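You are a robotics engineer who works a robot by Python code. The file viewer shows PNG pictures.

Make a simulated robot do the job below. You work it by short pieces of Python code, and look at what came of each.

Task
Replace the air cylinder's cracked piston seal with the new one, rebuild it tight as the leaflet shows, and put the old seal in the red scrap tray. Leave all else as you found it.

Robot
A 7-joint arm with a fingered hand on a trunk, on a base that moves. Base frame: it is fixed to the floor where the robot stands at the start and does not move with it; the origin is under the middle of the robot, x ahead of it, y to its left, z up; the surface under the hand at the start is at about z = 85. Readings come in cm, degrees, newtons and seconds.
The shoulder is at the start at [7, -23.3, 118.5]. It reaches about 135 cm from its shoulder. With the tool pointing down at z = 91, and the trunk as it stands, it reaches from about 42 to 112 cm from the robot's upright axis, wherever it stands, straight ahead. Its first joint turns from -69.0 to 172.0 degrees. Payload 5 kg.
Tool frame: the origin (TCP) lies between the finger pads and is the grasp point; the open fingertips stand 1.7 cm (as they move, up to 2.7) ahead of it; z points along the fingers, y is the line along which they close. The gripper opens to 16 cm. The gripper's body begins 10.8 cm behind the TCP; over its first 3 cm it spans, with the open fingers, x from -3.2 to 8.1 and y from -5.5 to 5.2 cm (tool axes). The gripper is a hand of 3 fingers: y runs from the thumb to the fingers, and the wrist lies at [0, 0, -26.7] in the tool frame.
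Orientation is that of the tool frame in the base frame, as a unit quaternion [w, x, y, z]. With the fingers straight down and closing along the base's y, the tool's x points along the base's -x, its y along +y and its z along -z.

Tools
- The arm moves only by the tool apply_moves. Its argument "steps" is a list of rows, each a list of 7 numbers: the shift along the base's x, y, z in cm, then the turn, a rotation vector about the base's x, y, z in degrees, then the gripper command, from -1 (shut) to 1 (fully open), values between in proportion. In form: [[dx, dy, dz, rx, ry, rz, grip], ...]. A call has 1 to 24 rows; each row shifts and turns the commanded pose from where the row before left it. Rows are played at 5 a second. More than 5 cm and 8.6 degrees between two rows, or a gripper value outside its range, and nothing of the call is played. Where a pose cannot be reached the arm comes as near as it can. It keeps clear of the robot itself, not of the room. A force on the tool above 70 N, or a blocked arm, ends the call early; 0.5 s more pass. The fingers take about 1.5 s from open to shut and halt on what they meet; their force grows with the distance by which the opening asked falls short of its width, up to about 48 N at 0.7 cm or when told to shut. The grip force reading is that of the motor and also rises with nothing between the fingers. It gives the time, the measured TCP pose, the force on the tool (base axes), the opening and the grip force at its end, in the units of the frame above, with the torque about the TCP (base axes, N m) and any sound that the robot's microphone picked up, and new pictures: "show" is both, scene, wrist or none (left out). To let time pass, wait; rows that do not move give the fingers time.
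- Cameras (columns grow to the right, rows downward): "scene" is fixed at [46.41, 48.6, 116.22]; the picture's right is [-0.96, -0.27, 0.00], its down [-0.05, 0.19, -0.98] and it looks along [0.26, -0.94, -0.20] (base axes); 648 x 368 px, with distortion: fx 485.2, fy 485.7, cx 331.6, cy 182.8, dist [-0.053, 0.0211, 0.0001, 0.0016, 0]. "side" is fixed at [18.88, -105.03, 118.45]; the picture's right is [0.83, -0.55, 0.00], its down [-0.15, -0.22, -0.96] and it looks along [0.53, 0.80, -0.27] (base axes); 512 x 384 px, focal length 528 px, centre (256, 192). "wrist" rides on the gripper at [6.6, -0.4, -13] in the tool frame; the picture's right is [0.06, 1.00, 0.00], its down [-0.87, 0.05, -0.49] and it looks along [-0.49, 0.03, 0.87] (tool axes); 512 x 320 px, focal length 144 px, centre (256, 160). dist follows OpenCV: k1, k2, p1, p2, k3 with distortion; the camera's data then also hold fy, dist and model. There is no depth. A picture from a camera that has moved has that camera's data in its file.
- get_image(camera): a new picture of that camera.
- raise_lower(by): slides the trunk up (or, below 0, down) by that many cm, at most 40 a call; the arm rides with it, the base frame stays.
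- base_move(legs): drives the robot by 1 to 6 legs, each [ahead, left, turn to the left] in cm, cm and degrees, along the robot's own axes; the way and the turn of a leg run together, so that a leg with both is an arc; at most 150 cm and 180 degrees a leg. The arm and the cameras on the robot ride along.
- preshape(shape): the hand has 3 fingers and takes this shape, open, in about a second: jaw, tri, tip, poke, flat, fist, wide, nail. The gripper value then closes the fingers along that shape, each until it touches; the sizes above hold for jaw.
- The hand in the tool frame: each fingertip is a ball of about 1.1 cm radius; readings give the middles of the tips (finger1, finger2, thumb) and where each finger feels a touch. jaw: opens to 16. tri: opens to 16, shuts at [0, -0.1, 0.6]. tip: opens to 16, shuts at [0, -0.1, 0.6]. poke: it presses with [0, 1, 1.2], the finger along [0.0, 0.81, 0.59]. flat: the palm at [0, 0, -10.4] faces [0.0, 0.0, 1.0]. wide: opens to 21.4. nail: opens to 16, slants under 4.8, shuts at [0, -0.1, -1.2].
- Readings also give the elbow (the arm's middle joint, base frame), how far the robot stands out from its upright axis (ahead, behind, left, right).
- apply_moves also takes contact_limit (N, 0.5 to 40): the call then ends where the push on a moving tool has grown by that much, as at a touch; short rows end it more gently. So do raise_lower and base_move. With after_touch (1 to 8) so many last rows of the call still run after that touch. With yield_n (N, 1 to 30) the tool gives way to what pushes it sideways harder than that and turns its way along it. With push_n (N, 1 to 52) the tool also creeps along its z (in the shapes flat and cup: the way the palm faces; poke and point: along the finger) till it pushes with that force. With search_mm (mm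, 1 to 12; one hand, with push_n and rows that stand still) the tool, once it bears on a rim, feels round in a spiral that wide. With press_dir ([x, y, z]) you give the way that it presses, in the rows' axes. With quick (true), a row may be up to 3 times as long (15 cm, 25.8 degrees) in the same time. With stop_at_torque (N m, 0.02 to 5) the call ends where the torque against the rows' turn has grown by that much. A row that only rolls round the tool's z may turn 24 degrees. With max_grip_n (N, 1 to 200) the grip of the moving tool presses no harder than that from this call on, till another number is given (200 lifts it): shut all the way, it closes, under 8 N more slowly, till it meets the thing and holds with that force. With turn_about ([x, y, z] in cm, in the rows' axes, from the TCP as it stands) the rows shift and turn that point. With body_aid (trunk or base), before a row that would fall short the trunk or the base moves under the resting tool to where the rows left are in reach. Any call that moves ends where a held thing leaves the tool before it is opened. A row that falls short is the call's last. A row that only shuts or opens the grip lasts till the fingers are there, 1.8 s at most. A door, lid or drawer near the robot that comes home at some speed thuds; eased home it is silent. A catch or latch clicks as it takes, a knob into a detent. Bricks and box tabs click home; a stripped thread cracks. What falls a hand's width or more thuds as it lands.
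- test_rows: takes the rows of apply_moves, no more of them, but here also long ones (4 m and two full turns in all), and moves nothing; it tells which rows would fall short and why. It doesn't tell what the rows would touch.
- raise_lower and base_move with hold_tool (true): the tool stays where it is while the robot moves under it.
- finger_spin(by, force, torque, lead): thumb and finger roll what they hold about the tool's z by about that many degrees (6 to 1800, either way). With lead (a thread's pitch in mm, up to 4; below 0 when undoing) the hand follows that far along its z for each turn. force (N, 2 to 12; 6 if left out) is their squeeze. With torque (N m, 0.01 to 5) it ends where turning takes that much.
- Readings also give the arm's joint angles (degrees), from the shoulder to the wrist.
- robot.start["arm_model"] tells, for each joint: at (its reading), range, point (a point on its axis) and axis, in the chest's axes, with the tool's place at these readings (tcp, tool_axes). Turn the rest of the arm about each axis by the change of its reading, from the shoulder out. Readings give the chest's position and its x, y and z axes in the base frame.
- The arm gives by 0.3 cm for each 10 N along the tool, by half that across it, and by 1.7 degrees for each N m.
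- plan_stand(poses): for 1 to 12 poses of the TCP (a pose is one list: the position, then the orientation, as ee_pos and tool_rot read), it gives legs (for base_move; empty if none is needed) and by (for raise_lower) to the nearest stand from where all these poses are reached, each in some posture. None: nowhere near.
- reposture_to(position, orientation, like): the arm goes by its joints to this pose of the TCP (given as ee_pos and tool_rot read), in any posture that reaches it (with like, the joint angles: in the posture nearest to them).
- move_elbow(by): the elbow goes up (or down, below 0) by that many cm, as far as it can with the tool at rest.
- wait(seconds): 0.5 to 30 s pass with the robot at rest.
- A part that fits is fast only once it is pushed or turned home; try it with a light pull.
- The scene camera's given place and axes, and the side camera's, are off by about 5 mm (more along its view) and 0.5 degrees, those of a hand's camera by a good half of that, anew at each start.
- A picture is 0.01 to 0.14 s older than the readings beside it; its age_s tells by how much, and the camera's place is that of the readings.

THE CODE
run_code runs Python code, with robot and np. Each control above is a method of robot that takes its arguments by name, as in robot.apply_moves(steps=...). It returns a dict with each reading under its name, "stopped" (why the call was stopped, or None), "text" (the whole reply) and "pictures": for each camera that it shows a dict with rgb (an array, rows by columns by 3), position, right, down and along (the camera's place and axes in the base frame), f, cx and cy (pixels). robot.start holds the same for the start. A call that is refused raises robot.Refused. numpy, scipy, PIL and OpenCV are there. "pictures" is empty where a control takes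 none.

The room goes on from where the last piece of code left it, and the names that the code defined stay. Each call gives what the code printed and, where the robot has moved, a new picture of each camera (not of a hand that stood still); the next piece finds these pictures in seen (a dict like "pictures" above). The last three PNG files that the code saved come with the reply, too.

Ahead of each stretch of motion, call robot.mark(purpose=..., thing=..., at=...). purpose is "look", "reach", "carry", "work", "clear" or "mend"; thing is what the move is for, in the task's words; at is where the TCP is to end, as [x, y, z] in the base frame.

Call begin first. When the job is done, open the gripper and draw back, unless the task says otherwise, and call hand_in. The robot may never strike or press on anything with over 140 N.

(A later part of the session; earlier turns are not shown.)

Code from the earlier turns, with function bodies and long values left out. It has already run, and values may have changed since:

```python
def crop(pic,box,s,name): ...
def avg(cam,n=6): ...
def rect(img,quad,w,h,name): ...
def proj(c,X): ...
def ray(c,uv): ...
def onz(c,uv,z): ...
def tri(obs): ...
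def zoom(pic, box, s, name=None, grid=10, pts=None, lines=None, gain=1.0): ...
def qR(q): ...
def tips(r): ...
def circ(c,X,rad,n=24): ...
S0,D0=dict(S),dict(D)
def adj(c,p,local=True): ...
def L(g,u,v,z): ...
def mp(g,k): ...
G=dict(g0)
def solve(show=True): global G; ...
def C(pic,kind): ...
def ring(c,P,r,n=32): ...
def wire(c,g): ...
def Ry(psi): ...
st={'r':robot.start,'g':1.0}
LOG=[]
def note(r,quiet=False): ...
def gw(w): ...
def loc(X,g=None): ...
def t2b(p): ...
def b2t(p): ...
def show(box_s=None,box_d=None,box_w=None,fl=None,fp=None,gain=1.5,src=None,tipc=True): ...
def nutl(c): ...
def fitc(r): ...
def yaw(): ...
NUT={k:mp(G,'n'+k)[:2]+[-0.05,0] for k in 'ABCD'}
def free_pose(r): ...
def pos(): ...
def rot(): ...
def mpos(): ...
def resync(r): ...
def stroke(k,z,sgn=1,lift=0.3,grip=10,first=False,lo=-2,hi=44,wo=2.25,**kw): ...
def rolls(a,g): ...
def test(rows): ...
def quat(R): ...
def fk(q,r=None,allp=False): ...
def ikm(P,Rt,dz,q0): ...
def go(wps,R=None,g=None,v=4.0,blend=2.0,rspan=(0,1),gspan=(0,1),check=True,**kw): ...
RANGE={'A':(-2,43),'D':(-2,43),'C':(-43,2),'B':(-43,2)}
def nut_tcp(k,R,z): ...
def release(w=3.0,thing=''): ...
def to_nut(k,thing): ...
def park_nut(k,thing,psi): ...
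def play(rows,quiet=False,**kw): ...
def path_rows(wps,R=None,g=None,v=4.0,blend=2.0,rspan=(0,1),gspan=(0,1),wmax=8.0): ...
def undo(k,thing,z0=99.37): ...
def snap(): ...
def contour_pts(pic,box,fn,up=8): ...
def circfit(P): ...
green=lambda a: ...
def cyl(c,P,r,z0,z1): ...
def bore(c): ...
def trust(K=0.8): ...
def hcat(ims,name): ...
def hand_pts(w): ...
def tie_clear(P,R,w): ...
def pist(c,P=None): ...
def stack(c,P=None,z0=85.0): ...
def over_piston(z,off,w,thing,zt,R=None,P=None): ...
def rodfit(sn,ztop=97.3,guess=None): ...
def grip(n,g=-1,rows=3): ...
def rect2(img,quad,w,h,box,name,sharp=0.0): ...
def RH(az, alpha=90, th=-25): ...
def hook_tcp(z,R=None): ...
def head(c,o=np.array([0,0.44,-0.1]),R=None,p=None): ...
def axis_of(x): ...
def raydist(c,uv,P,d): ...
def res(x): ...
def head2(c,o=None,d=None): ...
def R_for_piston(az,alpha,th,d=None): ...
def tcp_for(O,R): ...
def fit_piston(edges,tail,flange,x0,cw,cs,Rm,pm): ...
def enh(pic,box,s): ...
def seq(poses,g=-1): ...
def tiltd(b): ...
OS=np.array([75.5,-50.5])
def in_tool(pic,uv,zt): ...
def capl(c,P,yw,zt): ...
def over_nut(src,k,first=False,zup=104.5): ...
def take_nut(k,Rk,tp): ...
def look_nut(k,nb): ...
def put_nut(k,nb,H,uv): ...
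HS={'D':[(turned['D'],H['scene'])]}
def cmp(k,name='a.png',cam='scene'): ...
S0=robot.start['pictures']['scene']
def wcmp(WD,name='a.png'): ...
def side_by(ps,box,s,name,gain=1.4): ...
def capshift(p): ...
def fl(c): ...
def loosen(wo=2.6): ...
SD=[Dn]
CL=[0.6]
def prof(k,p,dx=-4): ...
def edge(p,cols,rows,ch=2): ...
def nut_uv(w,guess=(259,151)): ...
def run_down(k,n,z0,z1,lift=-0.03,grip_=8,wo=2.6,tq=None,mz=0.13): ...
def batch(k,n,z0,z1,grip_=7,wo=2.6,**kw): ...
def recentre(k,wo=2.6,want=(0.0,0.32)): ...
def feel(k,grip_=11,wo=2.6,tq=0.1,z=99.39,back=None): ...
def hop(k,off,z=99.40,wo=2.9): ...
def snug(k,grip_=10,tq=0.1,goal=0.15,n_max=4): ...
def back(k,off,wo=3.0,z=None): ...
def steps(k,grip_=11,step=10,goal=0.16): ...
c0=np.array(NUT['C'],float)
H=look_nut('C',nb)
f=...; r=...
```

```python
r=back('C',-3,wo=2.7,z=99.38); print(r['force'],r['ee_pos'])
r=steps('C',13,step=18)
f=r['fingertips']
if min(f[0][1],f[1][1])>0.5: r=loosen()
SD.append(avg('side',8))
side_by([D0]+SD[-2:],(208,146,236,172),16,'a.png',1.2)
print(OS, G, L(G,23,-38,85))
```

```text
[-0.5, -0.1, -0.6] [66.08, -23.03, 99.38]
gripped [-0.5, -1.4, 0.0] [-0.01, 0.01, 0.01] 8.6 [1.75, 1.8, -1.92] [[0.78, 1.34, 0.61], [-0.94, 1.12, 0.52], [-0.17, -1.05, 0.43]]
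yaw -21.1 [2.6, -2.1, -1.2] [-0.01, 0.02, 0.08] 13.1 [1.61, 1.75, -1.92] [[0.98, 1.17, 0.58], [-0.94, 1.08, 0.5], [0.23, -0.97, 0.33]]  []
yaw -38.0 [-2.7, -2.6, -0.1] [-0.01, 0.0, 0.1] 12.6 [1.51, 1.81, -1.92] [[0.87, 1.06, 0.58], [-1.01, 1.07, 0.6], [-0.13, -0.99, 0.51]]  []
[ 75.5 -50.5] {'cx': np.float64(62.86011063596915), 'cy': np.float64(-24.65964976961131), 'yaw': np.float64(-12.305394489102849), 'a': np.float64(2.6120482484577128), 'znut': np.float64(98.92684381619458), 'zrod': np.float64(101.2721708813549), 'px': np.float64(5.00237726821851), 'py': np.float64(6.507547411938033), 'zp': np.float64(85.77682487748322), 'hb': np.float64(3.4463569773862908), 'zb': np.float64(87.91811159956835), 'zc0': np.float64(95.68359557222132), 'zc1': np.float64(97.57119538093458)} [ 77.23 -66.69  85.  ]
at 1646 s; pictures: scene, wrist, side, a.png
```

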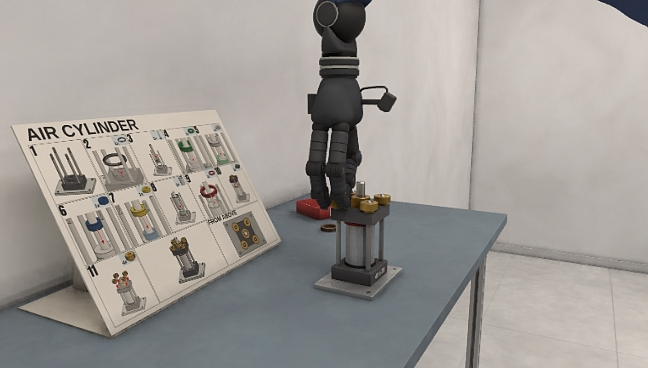

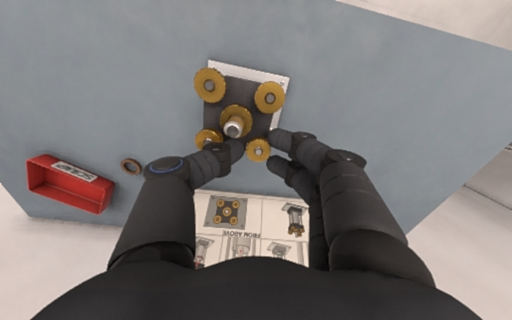

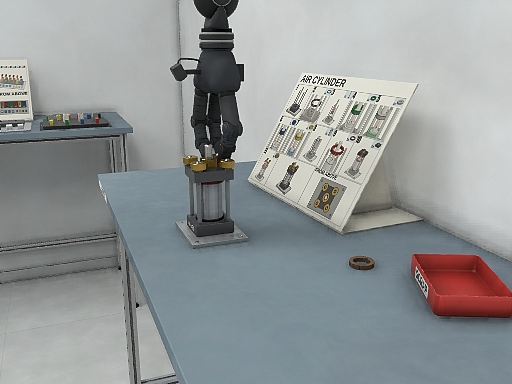

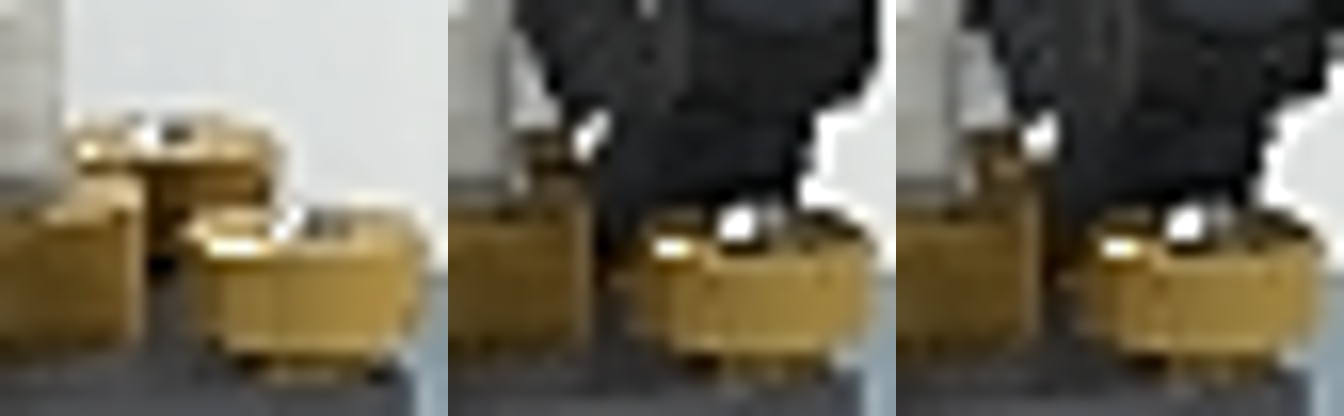

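```python
Wn=avg('wrist',4); Dn=SD[-1]; Sn=avg('scene',4)
def fl(c): return [ring(c,np.r_[OS[:2],85.75],2.0)]
zoom(Dn,(335,235,512,330),6,'a.png',lines=fl(C(Dn,'d')),gain=1.2)
zoom(Wn,(15,140,160,225),7,'b.png',lines=fl(C(Wn,'w')),gain=1.2)
zoom(S0,(285,185,350,240),12,'c.png',gain=1.3)
```

```text
at 1646 s; pictures: a.png, b.png, c.png
```

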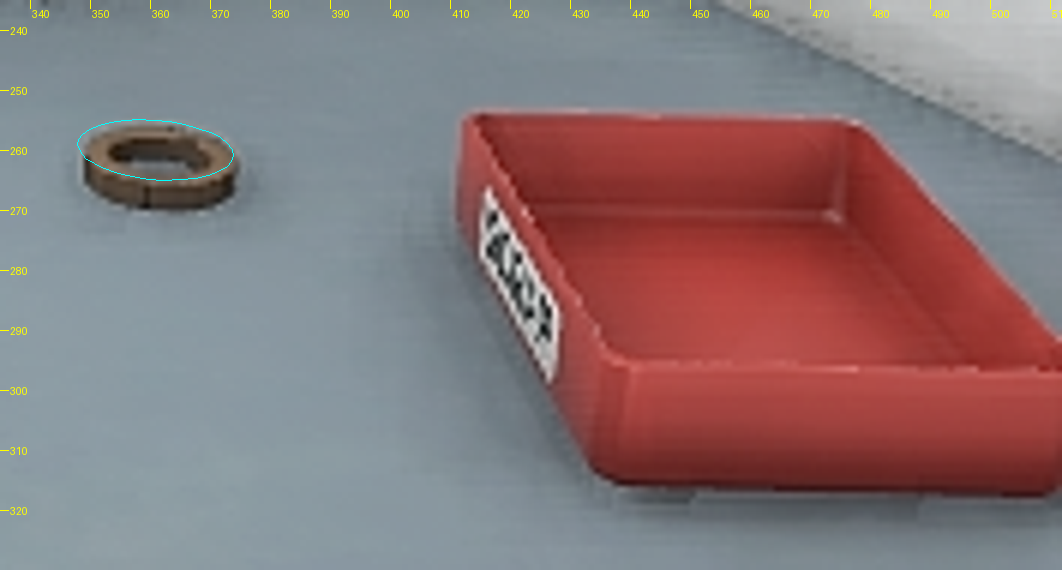

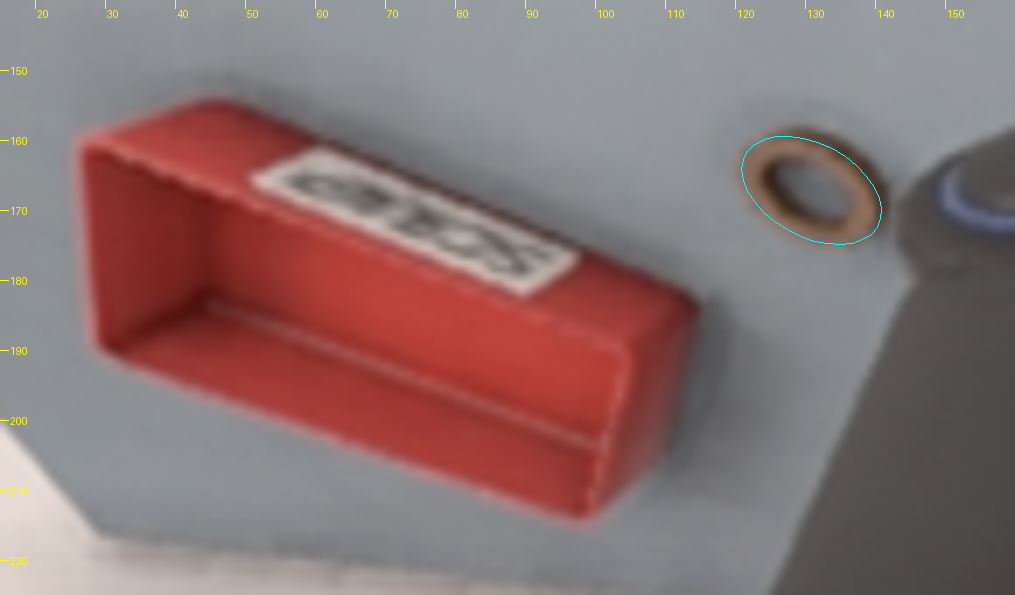

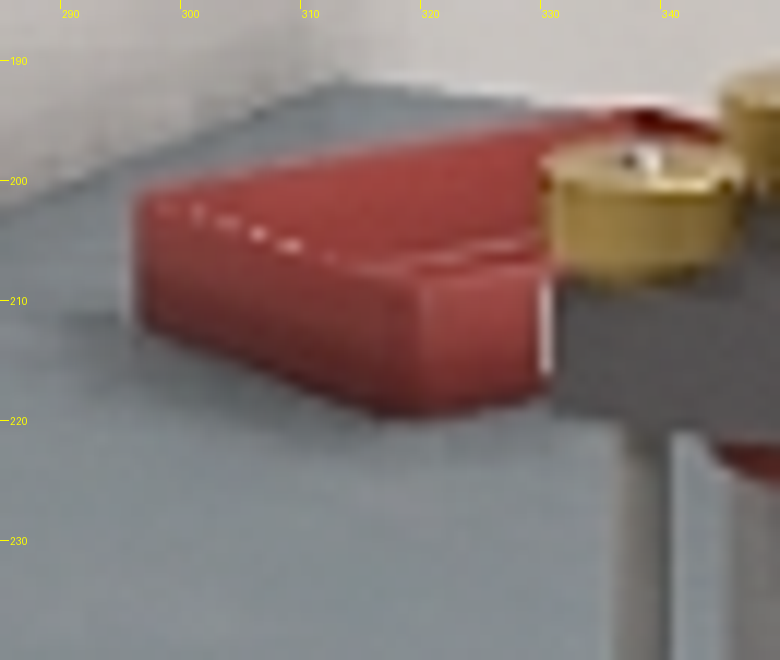

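```python
cw_,cd_,cs_=C(Wn,'w'),C(Dn,'d'),C(S0,'s')
P1=tri([(cw_,(104.5,189.5)),(cd_,(413,254)),(cs_,(319.5,208))]); P2=tri([(cw_,(26.5,160)),(cd_,(438,295.5))]); P3=tri([(cw_,(99,214.5)),(cd_,(477,255)),(cs_,(296.5,201))]); P4=tri([(cw_,(29,190)),(cs_,(338.5,194))])
for p in (P1,P2,P3,P4): print(p)
print(onz(cd_,(361.5,260.3),85.75), onz(cw_,(131,167),85.75))
TC=np.mean([P1[0],P2[0],P3[0],P4[0]],0); print(TC)
# nail-shape readings from the earlier pick of the new seal
for l in LOG:
    if l.get('shape')=='nail' and l['ee_pos'][2]<86.5: print(l['time'],l['ee_pos'],l['gripper_width'],l['finger_force'],l['force'],l['fingertips'],l.get('touch'))
```

```text
(array([ 79.77, -56.91,  87.96]), [array([-0.9,  0.5]), array([-0.3, -0.1]), array([-0. ,  0.6])])
(array([ 71.82, -67.73,  87.89]), [array([ 0.2, -0.2]), array([ 0.2, -0.2])])
(array([ 87.52, -62.5 ,  87.94]), [array([-0.3,  0.1]), array([-0. , -0.2]), array([-0. ,  0.3])])
(array([ 79.49, -73.61,  87.83]), [array([0.2, 0.6]), array([0.5, 0.2])])
[ 75.46 -50.67  85.75] [ 75.39 -50.47  85.75]
[ 79.65 -65.19  87.91]
740.4 [64.24, -48.51, 86.17] 4.18 0.1 [-0.1, -0.5, 0.3] [[1.57, 3.17, -1.2], [-1.49, 3.2, -1.14], [-0.01, -3.23, -1.37]] None
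742.1 [63.99, -48.36, 84.86] 4.18 0.1 [0.7, 0.4, 0.4] [[1.57, 3.17, -1.2], [-1.49, 3.2, -1.14], [-0.01, -3.23, -1.37]] None
744.1 [64.05, -48.4, 84.79] 2.97 5.9 [-0.4, -0.6, 3.6] [[1.48, 2.43, -1.22], [-1.52, 2.49, -1.23], [0.06, -2.8, -1.3]] [[0.86, 1.71, -0.48], [-1.13, 1.99, -0.41], [-0.03, -1.97, -0.87]]
at 1646 s; pictures: none, as the robot has not moved
```

```python
OS=np.array([75.44,-50.58]); Rs=Ry(-36.0)
trust(0.5); p=pos()
tp=np.r_[OS,84.85]-Rs@np.array([0,0.25,0])
robot.mark(purpose='reach',thing='old cracked seal',at=list(tp))
r=go([[p[0],p[1],105.5],[69.5,-34,105.5],[tp[0]-0.5,tp[1]-1.0,100],[tp[0]-0.5,tp[1]-1.0,93.5]],Rs,gw(6),v=3.4,blend=3,rspan=(.2,.8),gspan=(.3,.9))
r=note(robot.preshape(shape='nail')); st['g']=1
r=go([tp+[0,0,5],tp+[0,0,1.6]],Rs,gw(4.4),v=1.1,blend=2,gspan=(0,.6))
r=note(robot.wait(seconds=0.5))
Hn={c:avg(c,4) for c in ('wrist','side','scene')}
def fl(c): return [ring(c,np.r_[OS[:2],85.75],2.0)]
show((305,195,355,240),(310,195,420,285),(205,105,310,190),src=Hn,tipc=False,gain=1.3,fl=fl)
Sfin=avg('scene',8); Dfin=avg('side',8)
```

```text
t 1649.4 pos [74.8, -51.87, 93.55] ypr [-36.1   0.1  -0.1] F [0.4, 0.1, 0.7] M [0.02, 0.04, 0.01] w 5.98 ff 0.0 STOP: None
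    fingertips: [[1.54, 4.0, 0.65], [-1.51, 4.1, 0.55], [0.0, -4.06, 0.55]] | joints allow a turn about the tool's z of: [100.0, -260.0]
t 1650.3 pos [74.79, -51.86, 93.55] ypr [-36.1   0.2  -0.2] F [0.7, 0.3, 0.2] M [-0.01, 0.01, -0.01] w 15.95 ff 0.1 STOP: None
    fingertips: [[1.52, 8.85, 0.65], [-1.47, 8.85, 0.68], [0.05, -8.81, 0.57]]
t 1652.4 pos [75.31, -50.81, 86.46] ypr [-36.1   0.1  -0.3] F [0.8, 0.0, 0.1] M [-0.03, -0.01, -0.02] w 5.13 ff 0.1 STOP: None
    fingertips: [[1.57, 3.3, -1.19], [-1.5, 3.38, -1.1], [-0.04, -3.81, -0.88]] | joints allow a turn about the tool's z of: [100.0, -260.0]
t 1653.0 pos [75.31, -50.79, 86.47] ypr [-36.1   0.2  -0.2] F [0.4, -0.2, -0.1] M [-0.04, -0.01, -0.01] w 4.65 ff 2.2 STOP: None
    mean force: [0.52, -0.09, 0.13] | fingertips: [[1.48, 3.23, -1.23], [-1.49, 3.13, -1.18], [-0.05, -3.53, -1.18]]
at 1653 s; pictures: scene, wrist, side, a.png, b.png, c.png
```

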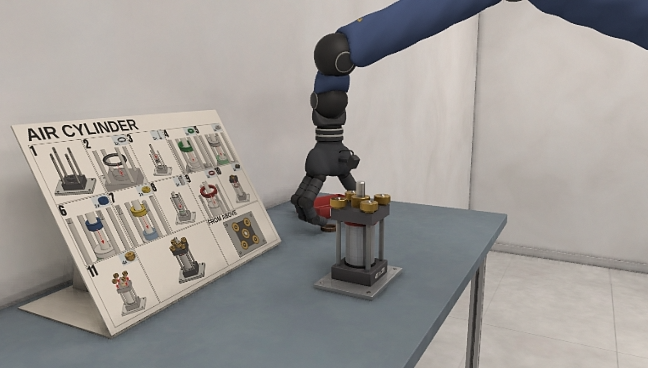

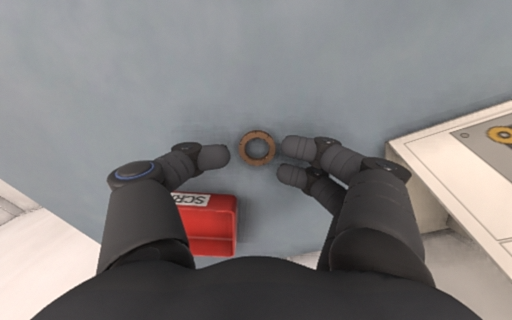

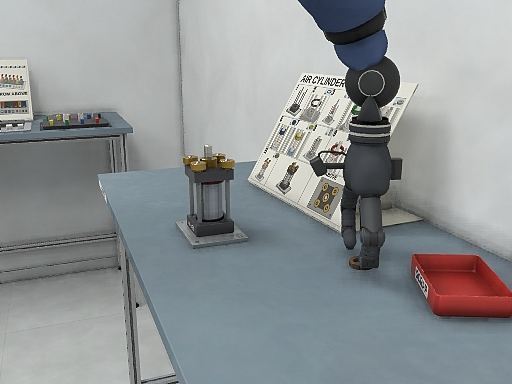

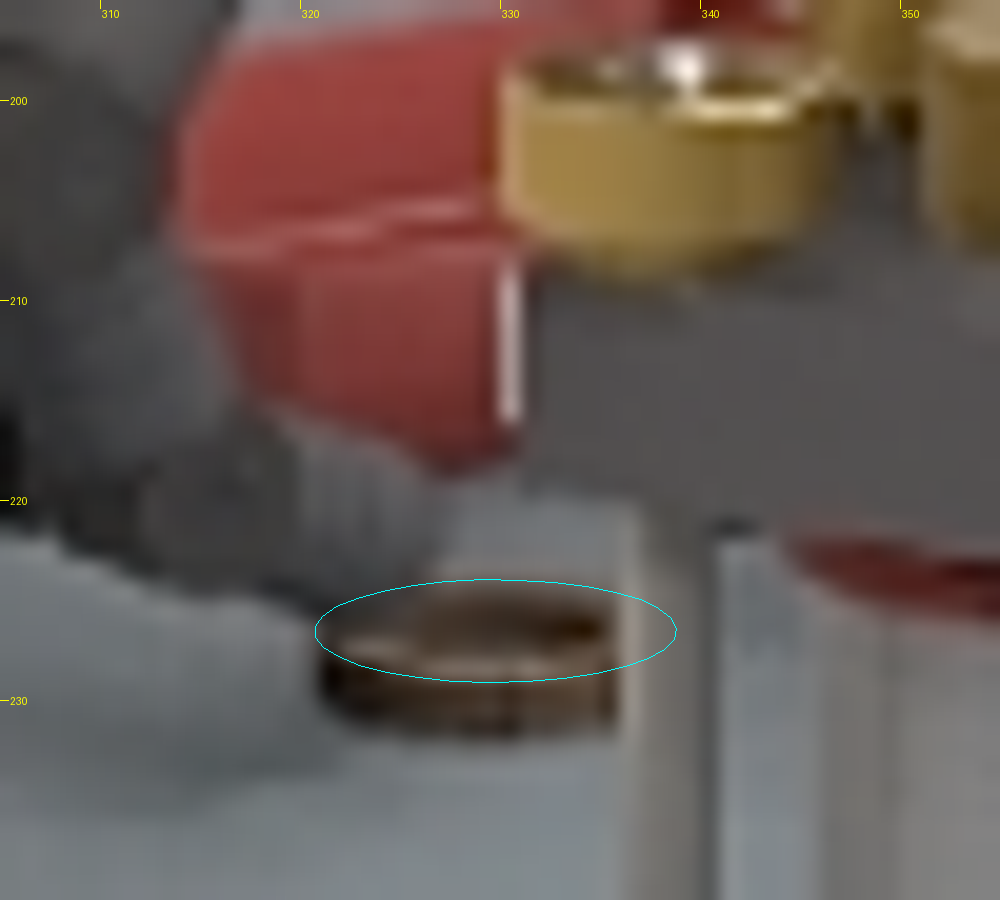

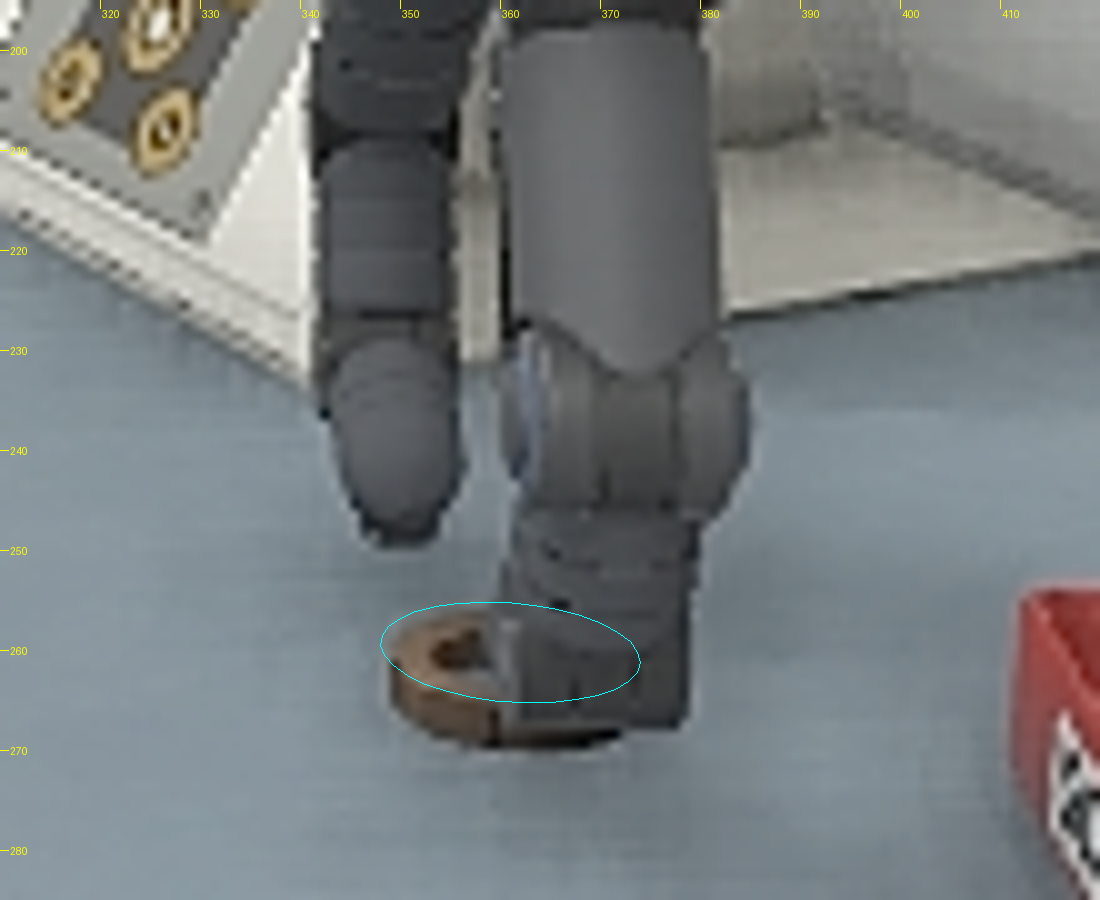

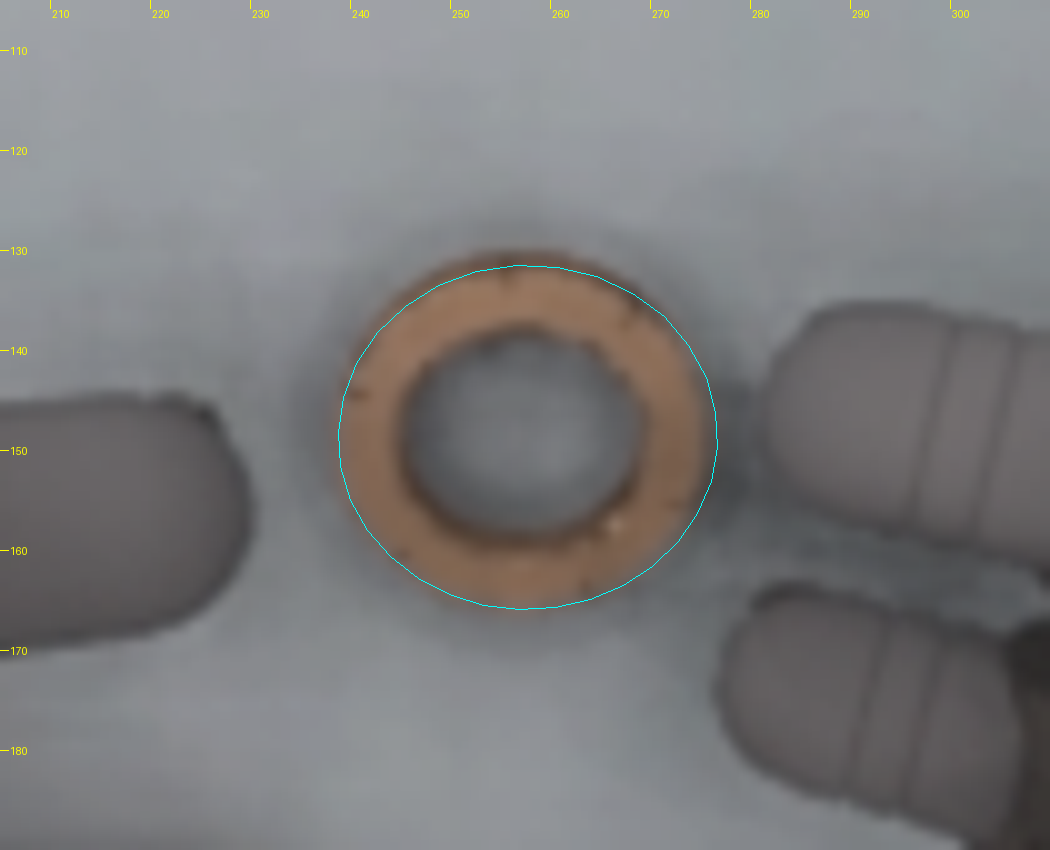

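```python
trust()
r=go([tp+[0,0,0.0]-0.05*Rs[:,1]],Rs,gw(4.4),v=0.45,contact_limit=1.5)
r=play([[0,0,0,0,0,0,-1]]*4,max_grip_n=6,push_n=3)
if r['finger_force']<4.5: r=play([[0,0,0,0,0,0,-1]]*3,max_grip_n=6,push_n=3)
Hg={c:avg(c,3) for c in ('wrist','side','scene')}
robot.mark(purpose='carry',thing='old cracked seal',at=[79.5,-65.4,86.5])
r=play([[0,0,0.4,0,0,0,-1]]+[[0,0,0.8,0,0,0,-1]]*4)
side_by([S0,Sfin],(322,172,400,235),8,'a.png')
side_by([D0,Dfin],(178,138,242,190),10,'b.png',1.2)
zoom(Hg['scene'],(280,165,370,240),11,'c.png',gain=1.4)
```

```text
t 1654.9 pos [75.29, -50.78, 84.98] ypr [-36.1   0.2  -0.2] F [0.2, 0.1, 0.0] M [0.02, 0.01, 0.01] w 4.22 ff 0.1 STOP: stopped in row 5: the force on the tool changed by as much as was asked; the commanded pose now lies on the row's line, as far along as the tool got
    fingertips: [[1.48, 3.23, -1.23], [-1.57, 3.28, -1.2], [0.0, -3.38, -1.36]] | joints allow a turn about the tool's z of: [100.0, -260.0] | stopped in row 5: the force on the tool changed by as much as was asked; the commanded pose now lies on the row's line, as far along as the tool got
t 1656.9 pos [75.18, -50.83, 84.83] ypr [-36.1   0.2  -0.2] F [1.0, 0.8, 3.4] M [0.05, -0.02, 0.01] w 3.03 ff 6.2 STOP: None
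    mean force: [0.08, 0.07, 2.9] | fingertips: [[1.45, 2.49, -1.23], [-1.55, 2.46, -1.25], [-0.01, -2.73, -1.42]] | touch: [[0.97, 1.76, -0.6], [-0.93, 1.83, -0.53], [-0.09, -1.92, -1.0]] | joints allow a turn about the tool's z of: [100.0, -260.0]
t 1658.4 pos [75.25, -50.75, 88.41] ypr [-36.3   0.1  -0.1] F [-0.7, -0.8, 0.3] M [0.03, 0.0, -0.03] w 2.84 ff 4.1 STOP: None
    fingertips: [[1.45, 2.41, -1.14], [-1.46, 2.42, -1.24], [-0.01, -2.73, -1.42]] | touch: [[0.92, 1.7, -0.37], [-0.95, 1.79, -0.25], [-0.24, -1.84, -0.43]] | joints allow a turn about the tool's z of: [100.0, -260.0]
at 1658 s; pictures: scene, wrist, side, a.png, b.png, c.png
```

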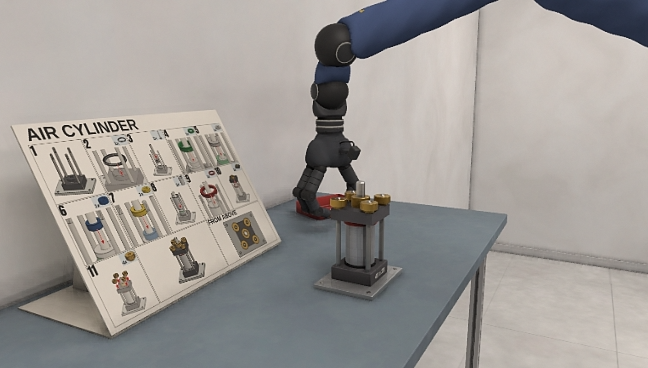

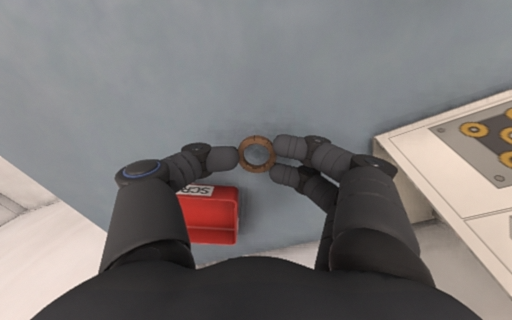

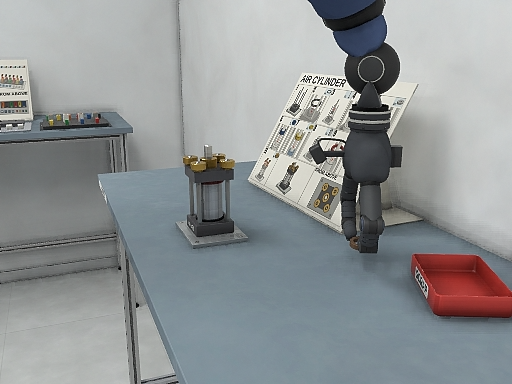

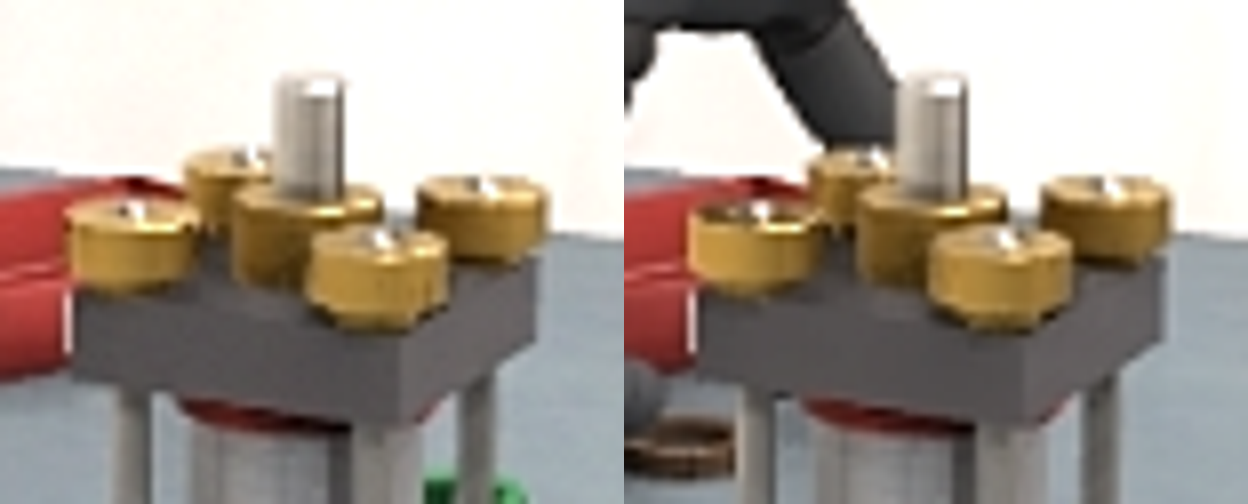

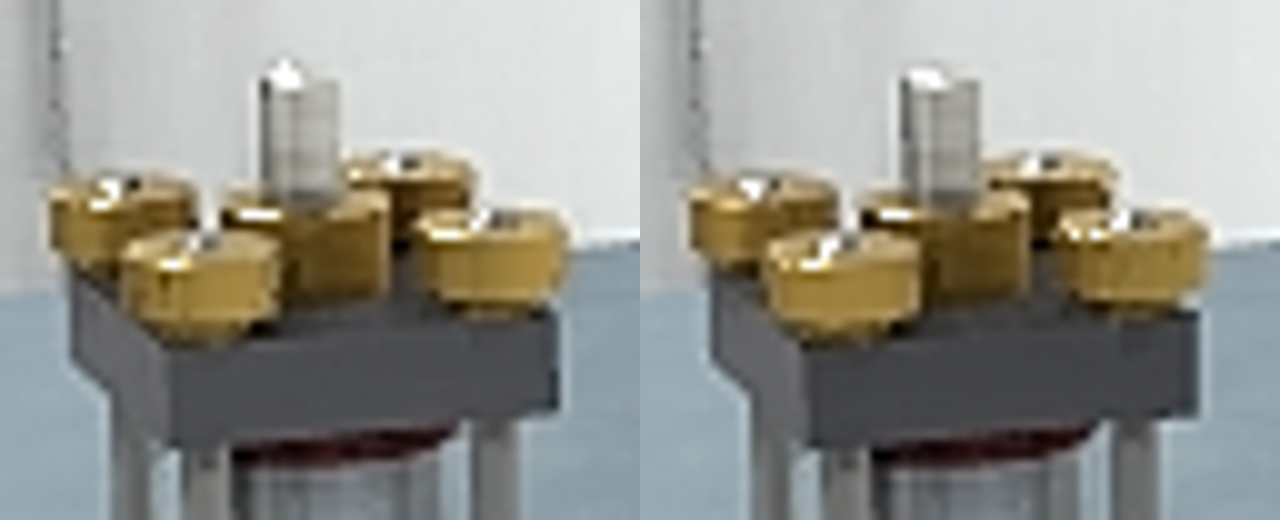

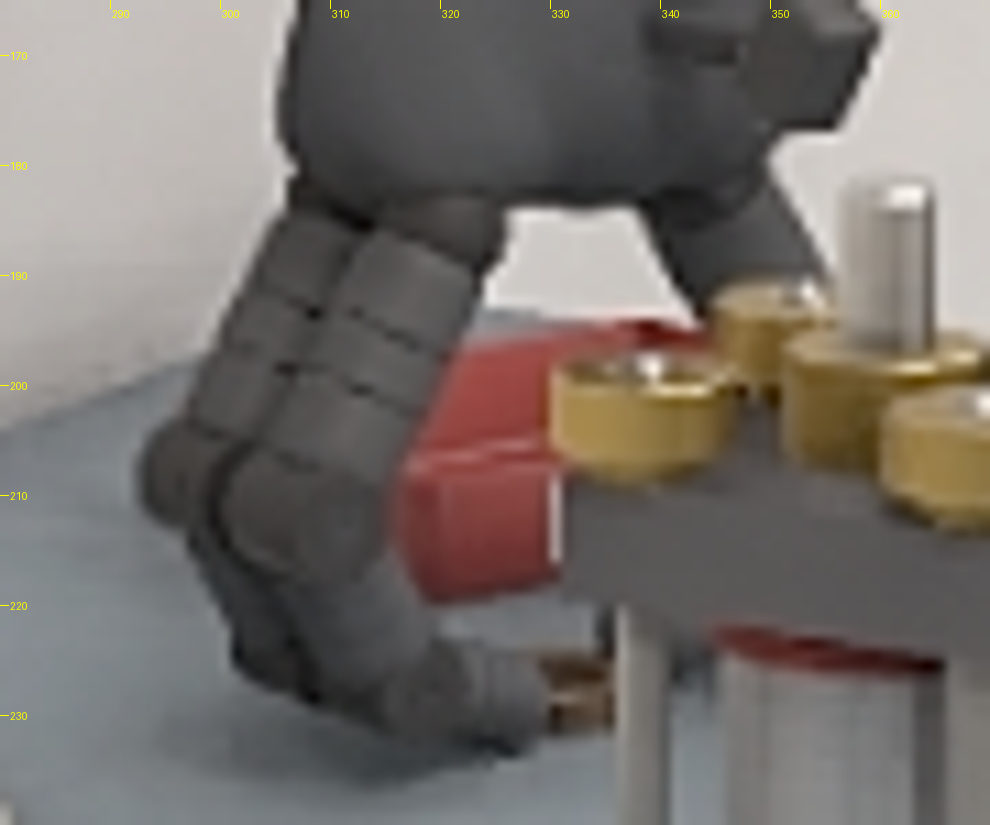

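```python
cs_=C(Hg['scene'],'s'); p0=np.array([75.18,-50.83,84.83])
def onx(uv,xt):
    d=ray(cs_,uv); n=Rs[:,0]; t=(xt-n@(cs_['position']-p0))/(n@d); return Rs.T@(cs_['position']+t*d-p0)
print('distal joint',onx((319,228),2.4),'middle joint',onx((307,212),2.6))
for uv in ((324,233.5),(314,231),(307,229),(301,225),(297,213),(292.5,208)): print(uv,onx(uv,-1.5))
tt=np.r_[TC[:2],87.6]-Rs@np.array([0,0.1,0])
rows=path_rows([[pos()[0],pos()[1],91.5],[tt[0],tt[1],91.5],tt],Rs,None,2.5,2.0)
print(test(rows))
```

```text
distal joint [ 2.4   5.15 -2.05] middle joint [ 2.6   8.33 -6.08]
(324, 233.5) [-1.5   0.87  0.93]
(314, 231) [-1.5   3.62 -0.17]
(307, 229) [-1.5   5.5  -0.97]
(301, 225) [-1.5   7.05 -2.15]
(297, 213) [-1.5   8.04 -4.97]
(292.5, 208) [-1.5   9.15 -6.24]
{'stopped': None, 'text': 'every row is in reach\nfingertips at the last pose, as now bent (base frame): [[79.9, -62.5, 88.8], [82.3, -64.2, 88.8], [78.1, -67.5, 89.0]]', 'every row is in reach': '', 'fingertips at the last pose, as now bent (base frame)': [[79.9, -62.5, 88.8], [82.3, -64.2, 88.8], [78.1, -67.5, 89.0]], 'pictures': {}}
at 1658 s; pictures: scene, wrist, side
```

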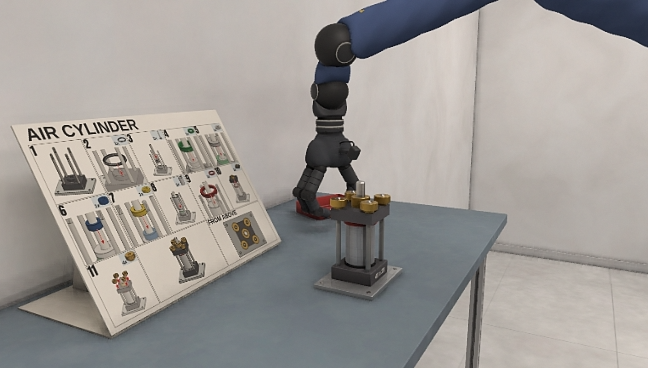

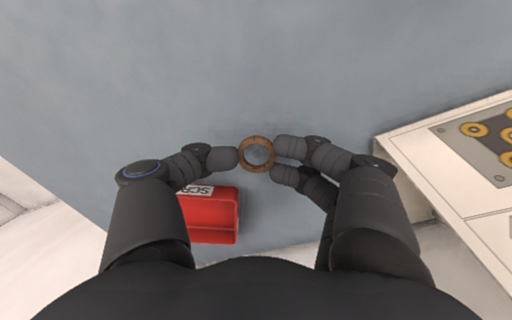

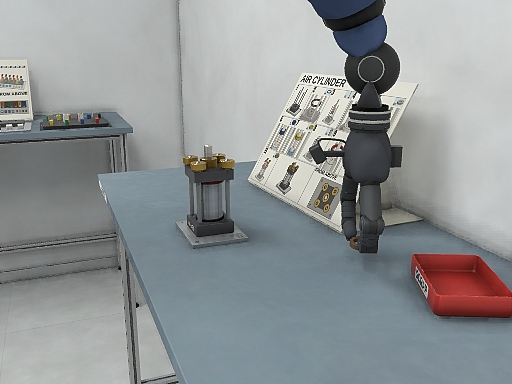

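```python
tt=np.r_[TC[:2],87.55]+0.15*Rs[:,1]
robot.mark(purpose='carry',thing='old cracked seal',at=list(tt))
p=pos()
r=go([[p[0],p[1],91.3],[tt[0],tt[1],91.3],tt+[0,0,0.9]],Rs,v=2.4,blend=2.5)
r=go([tt],Rs,v=0.4,contact_limit=1.5)
Hr={c:avg(c,3) for c in ('wrist','side')}
zoom(Hr['side'],(395,200,512,330),7,'a.png',gain=1.2)
print(r.get('touch'))
```

```text
t 1661.0 pos [79.85, -65.22, 88.34] ypr [-36.1  -0.3   0.1] F [0.3, -0.1, -0.4] M [-0.03, 0.02, 0.01] w 2.84 ff 4.3 STOP: None
    fingertips: [[1.45, 2.41, -1.14], [-1.46, 2.42, -1.24], [-0.01, -2.73, -1.42]] | touch: [[0.91, 1.75, -0.52], [-0.87, 1.84, -0.29], [-0.2, -1.9, -0.3]] | joints allow a turn about the tool's z of: [120.0, -250.0]
t 1662.3 pos [79.96, -65.03, 87.6] ypr [-36.1  -0.3   0.1] F [-0.7, -0.1, -0.5] M [-0.02, 0.0, 0.03] w 2.76 ff 4.1 STOP: None
    fingertips: [[1.49, 2.25, -1.2], [-1.46, 2.42, -1.24], [-0.09, -2.66, -1.33]] | touch: [[0.97, 1.68, -0.36], [-0.94, 1.69, -0.3], [-0.25, -2.01, -0.19]] | joints allow a turn about the tool's z of: [110.0, -250.0]
[[0.97, 1.68, -0.36], [-0.94, 1.69, -0.3], [-0.25, -2.01, -0.19]]
at 1662 s; pictures: scene, wrist, side, a.png
```

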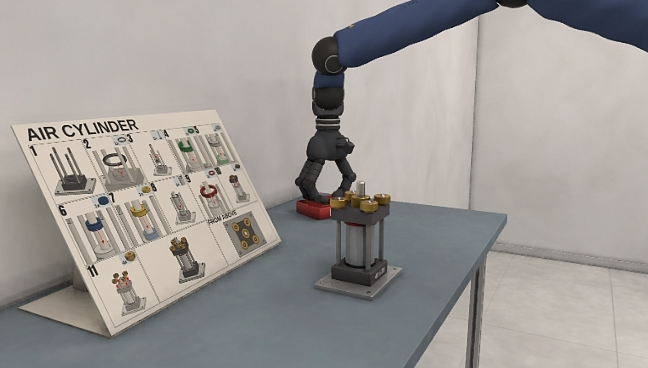

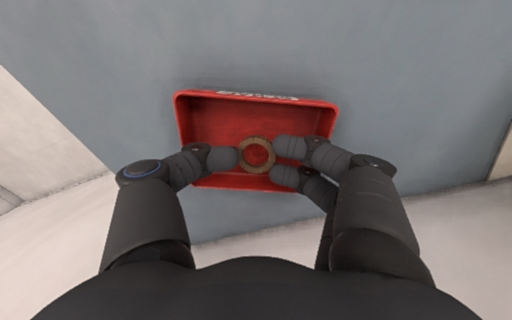

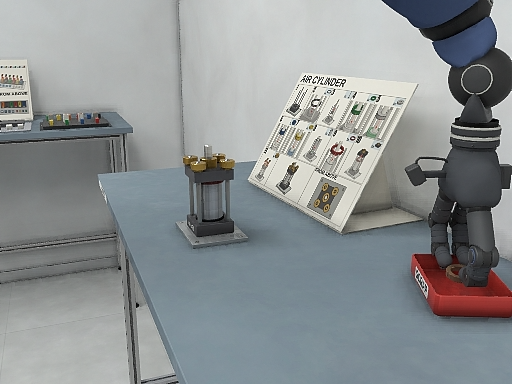

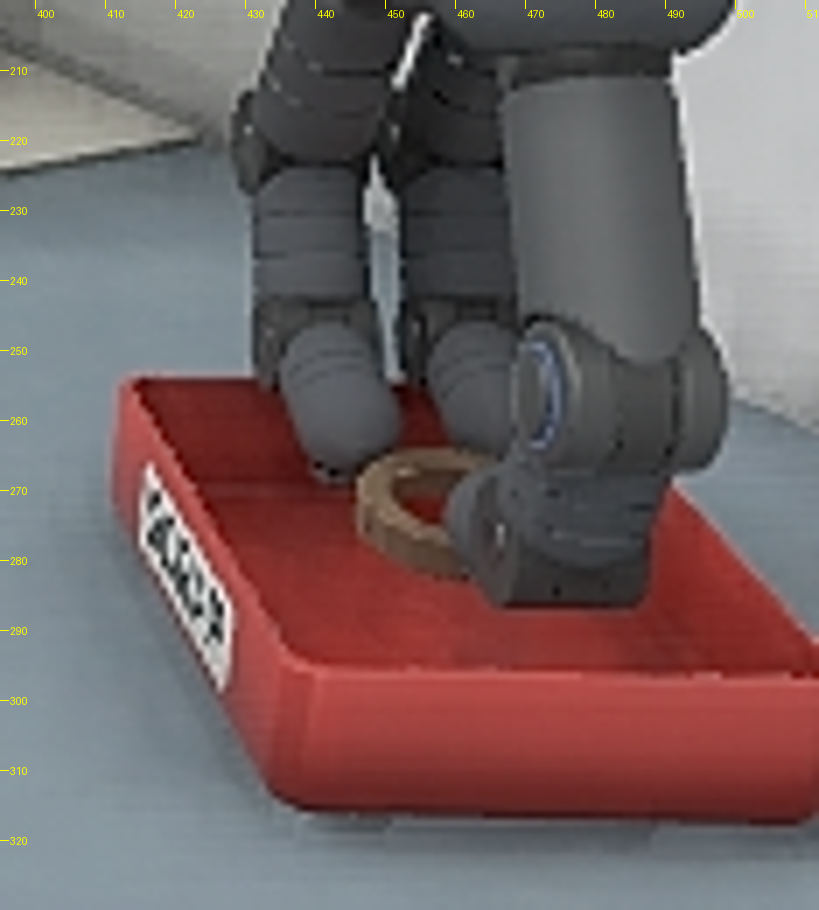

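```python
r=play([[0,0,-0.35,0,0,0,-1],[0,0,-0.3,0,0,0,-1]],contact_limit=1.5)
robot.mark(purpose='clear',thing='old cracked seal',at=[68,-57,108])
r=play([[0,0,0,0,0,0,gw(4.3)]]*2)
p=pos()
r=go([[p[0],p[1],97],[68,-57,108]],Rs,1.0,v=3.2,blend=5,gspan=(.25,.9))
r=note(robot.wait(seconds=1.0))
Sfin=avg('scene',8); Dfin=avg('side',8); Wfin=avg('wrist',3)
side_by([D0,Dfin],(395,235,512,330),5,'a.png',1.2)
side_by([S0,Sfin],(300,172,410,305),6,'b.png')
side_by([D0,Dfin],(170,138,255,252),7,'c.png',1.2)
```

```text
t 1663.2 pos [79.86, -65.01, 86.98] ypr [-36.1  -0.3   0.1] F [-0.9, -0.7, -0.4] M [0.0, 0.03, -0.06] w 2.76 ff 4.6 STOP: None
    fingertips: [[1.49, 2.25, -1.2], [-1.46, 2.42, -1.24], [-0.09, -2.66, -1.33]] | touch: [[0.9, 1.69, -0.22], [-0.88, 1.71, -0.28], [-0.2, -2.01, -0.17]] | joints allow a turn about the tool's z of: [120.0, -250.0]
t 1664.5 pos [79.85, -64.99, 86.99] ypr [-36.1  -0.4   0.1] F [-0.4, -0.4, -0.6] M [0.0, 0.0, 0.03] w 4.13 ff 0.0 STOP: None
    mean force: [0.04, 0.05, 0.0] | fingertips: [[1.5, 3.21, -1.09], [-1.52, 3.16, -1.21], [-0.01, -3.39, -1.34]] | joints allow a turn about the tool's z of: [120.0, -250.0]
t 1667.3 pos [67.99, -57.01, 108.14] ypr [-35.6  -0.1   0.1] F [-0.2, -0.6, 0.0] M [-0.01, 0.0, 0.03] w 15.96 ff 0.1 STOP: None
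    fingertips: [[1.6, 9.2, 0.59], [-1.46, 9.1, 0.61], [0.05, -9.17, 0.44]] | joints allow a turn about the tool's z of: [100.0, -250.0]
t 1668.3 pos [67.98, -57.05, 108.17] ypr [-35.6  -0.    0.3] F [0.3, -0.6, 0.0] M [0.03, 0.02, -0.02] w 15.96 ff 0.0 STOP: None
    mean force: [-0.22, 0.0, 0.13] | fingertips: [[1.6, 9.2, 0.59], [-1.46, 9.1, 0.61], [0.05, -9.17, 0.44]]
at 1668 s; pictures: scene, wrist, side, a.png, b.png, c.png
```

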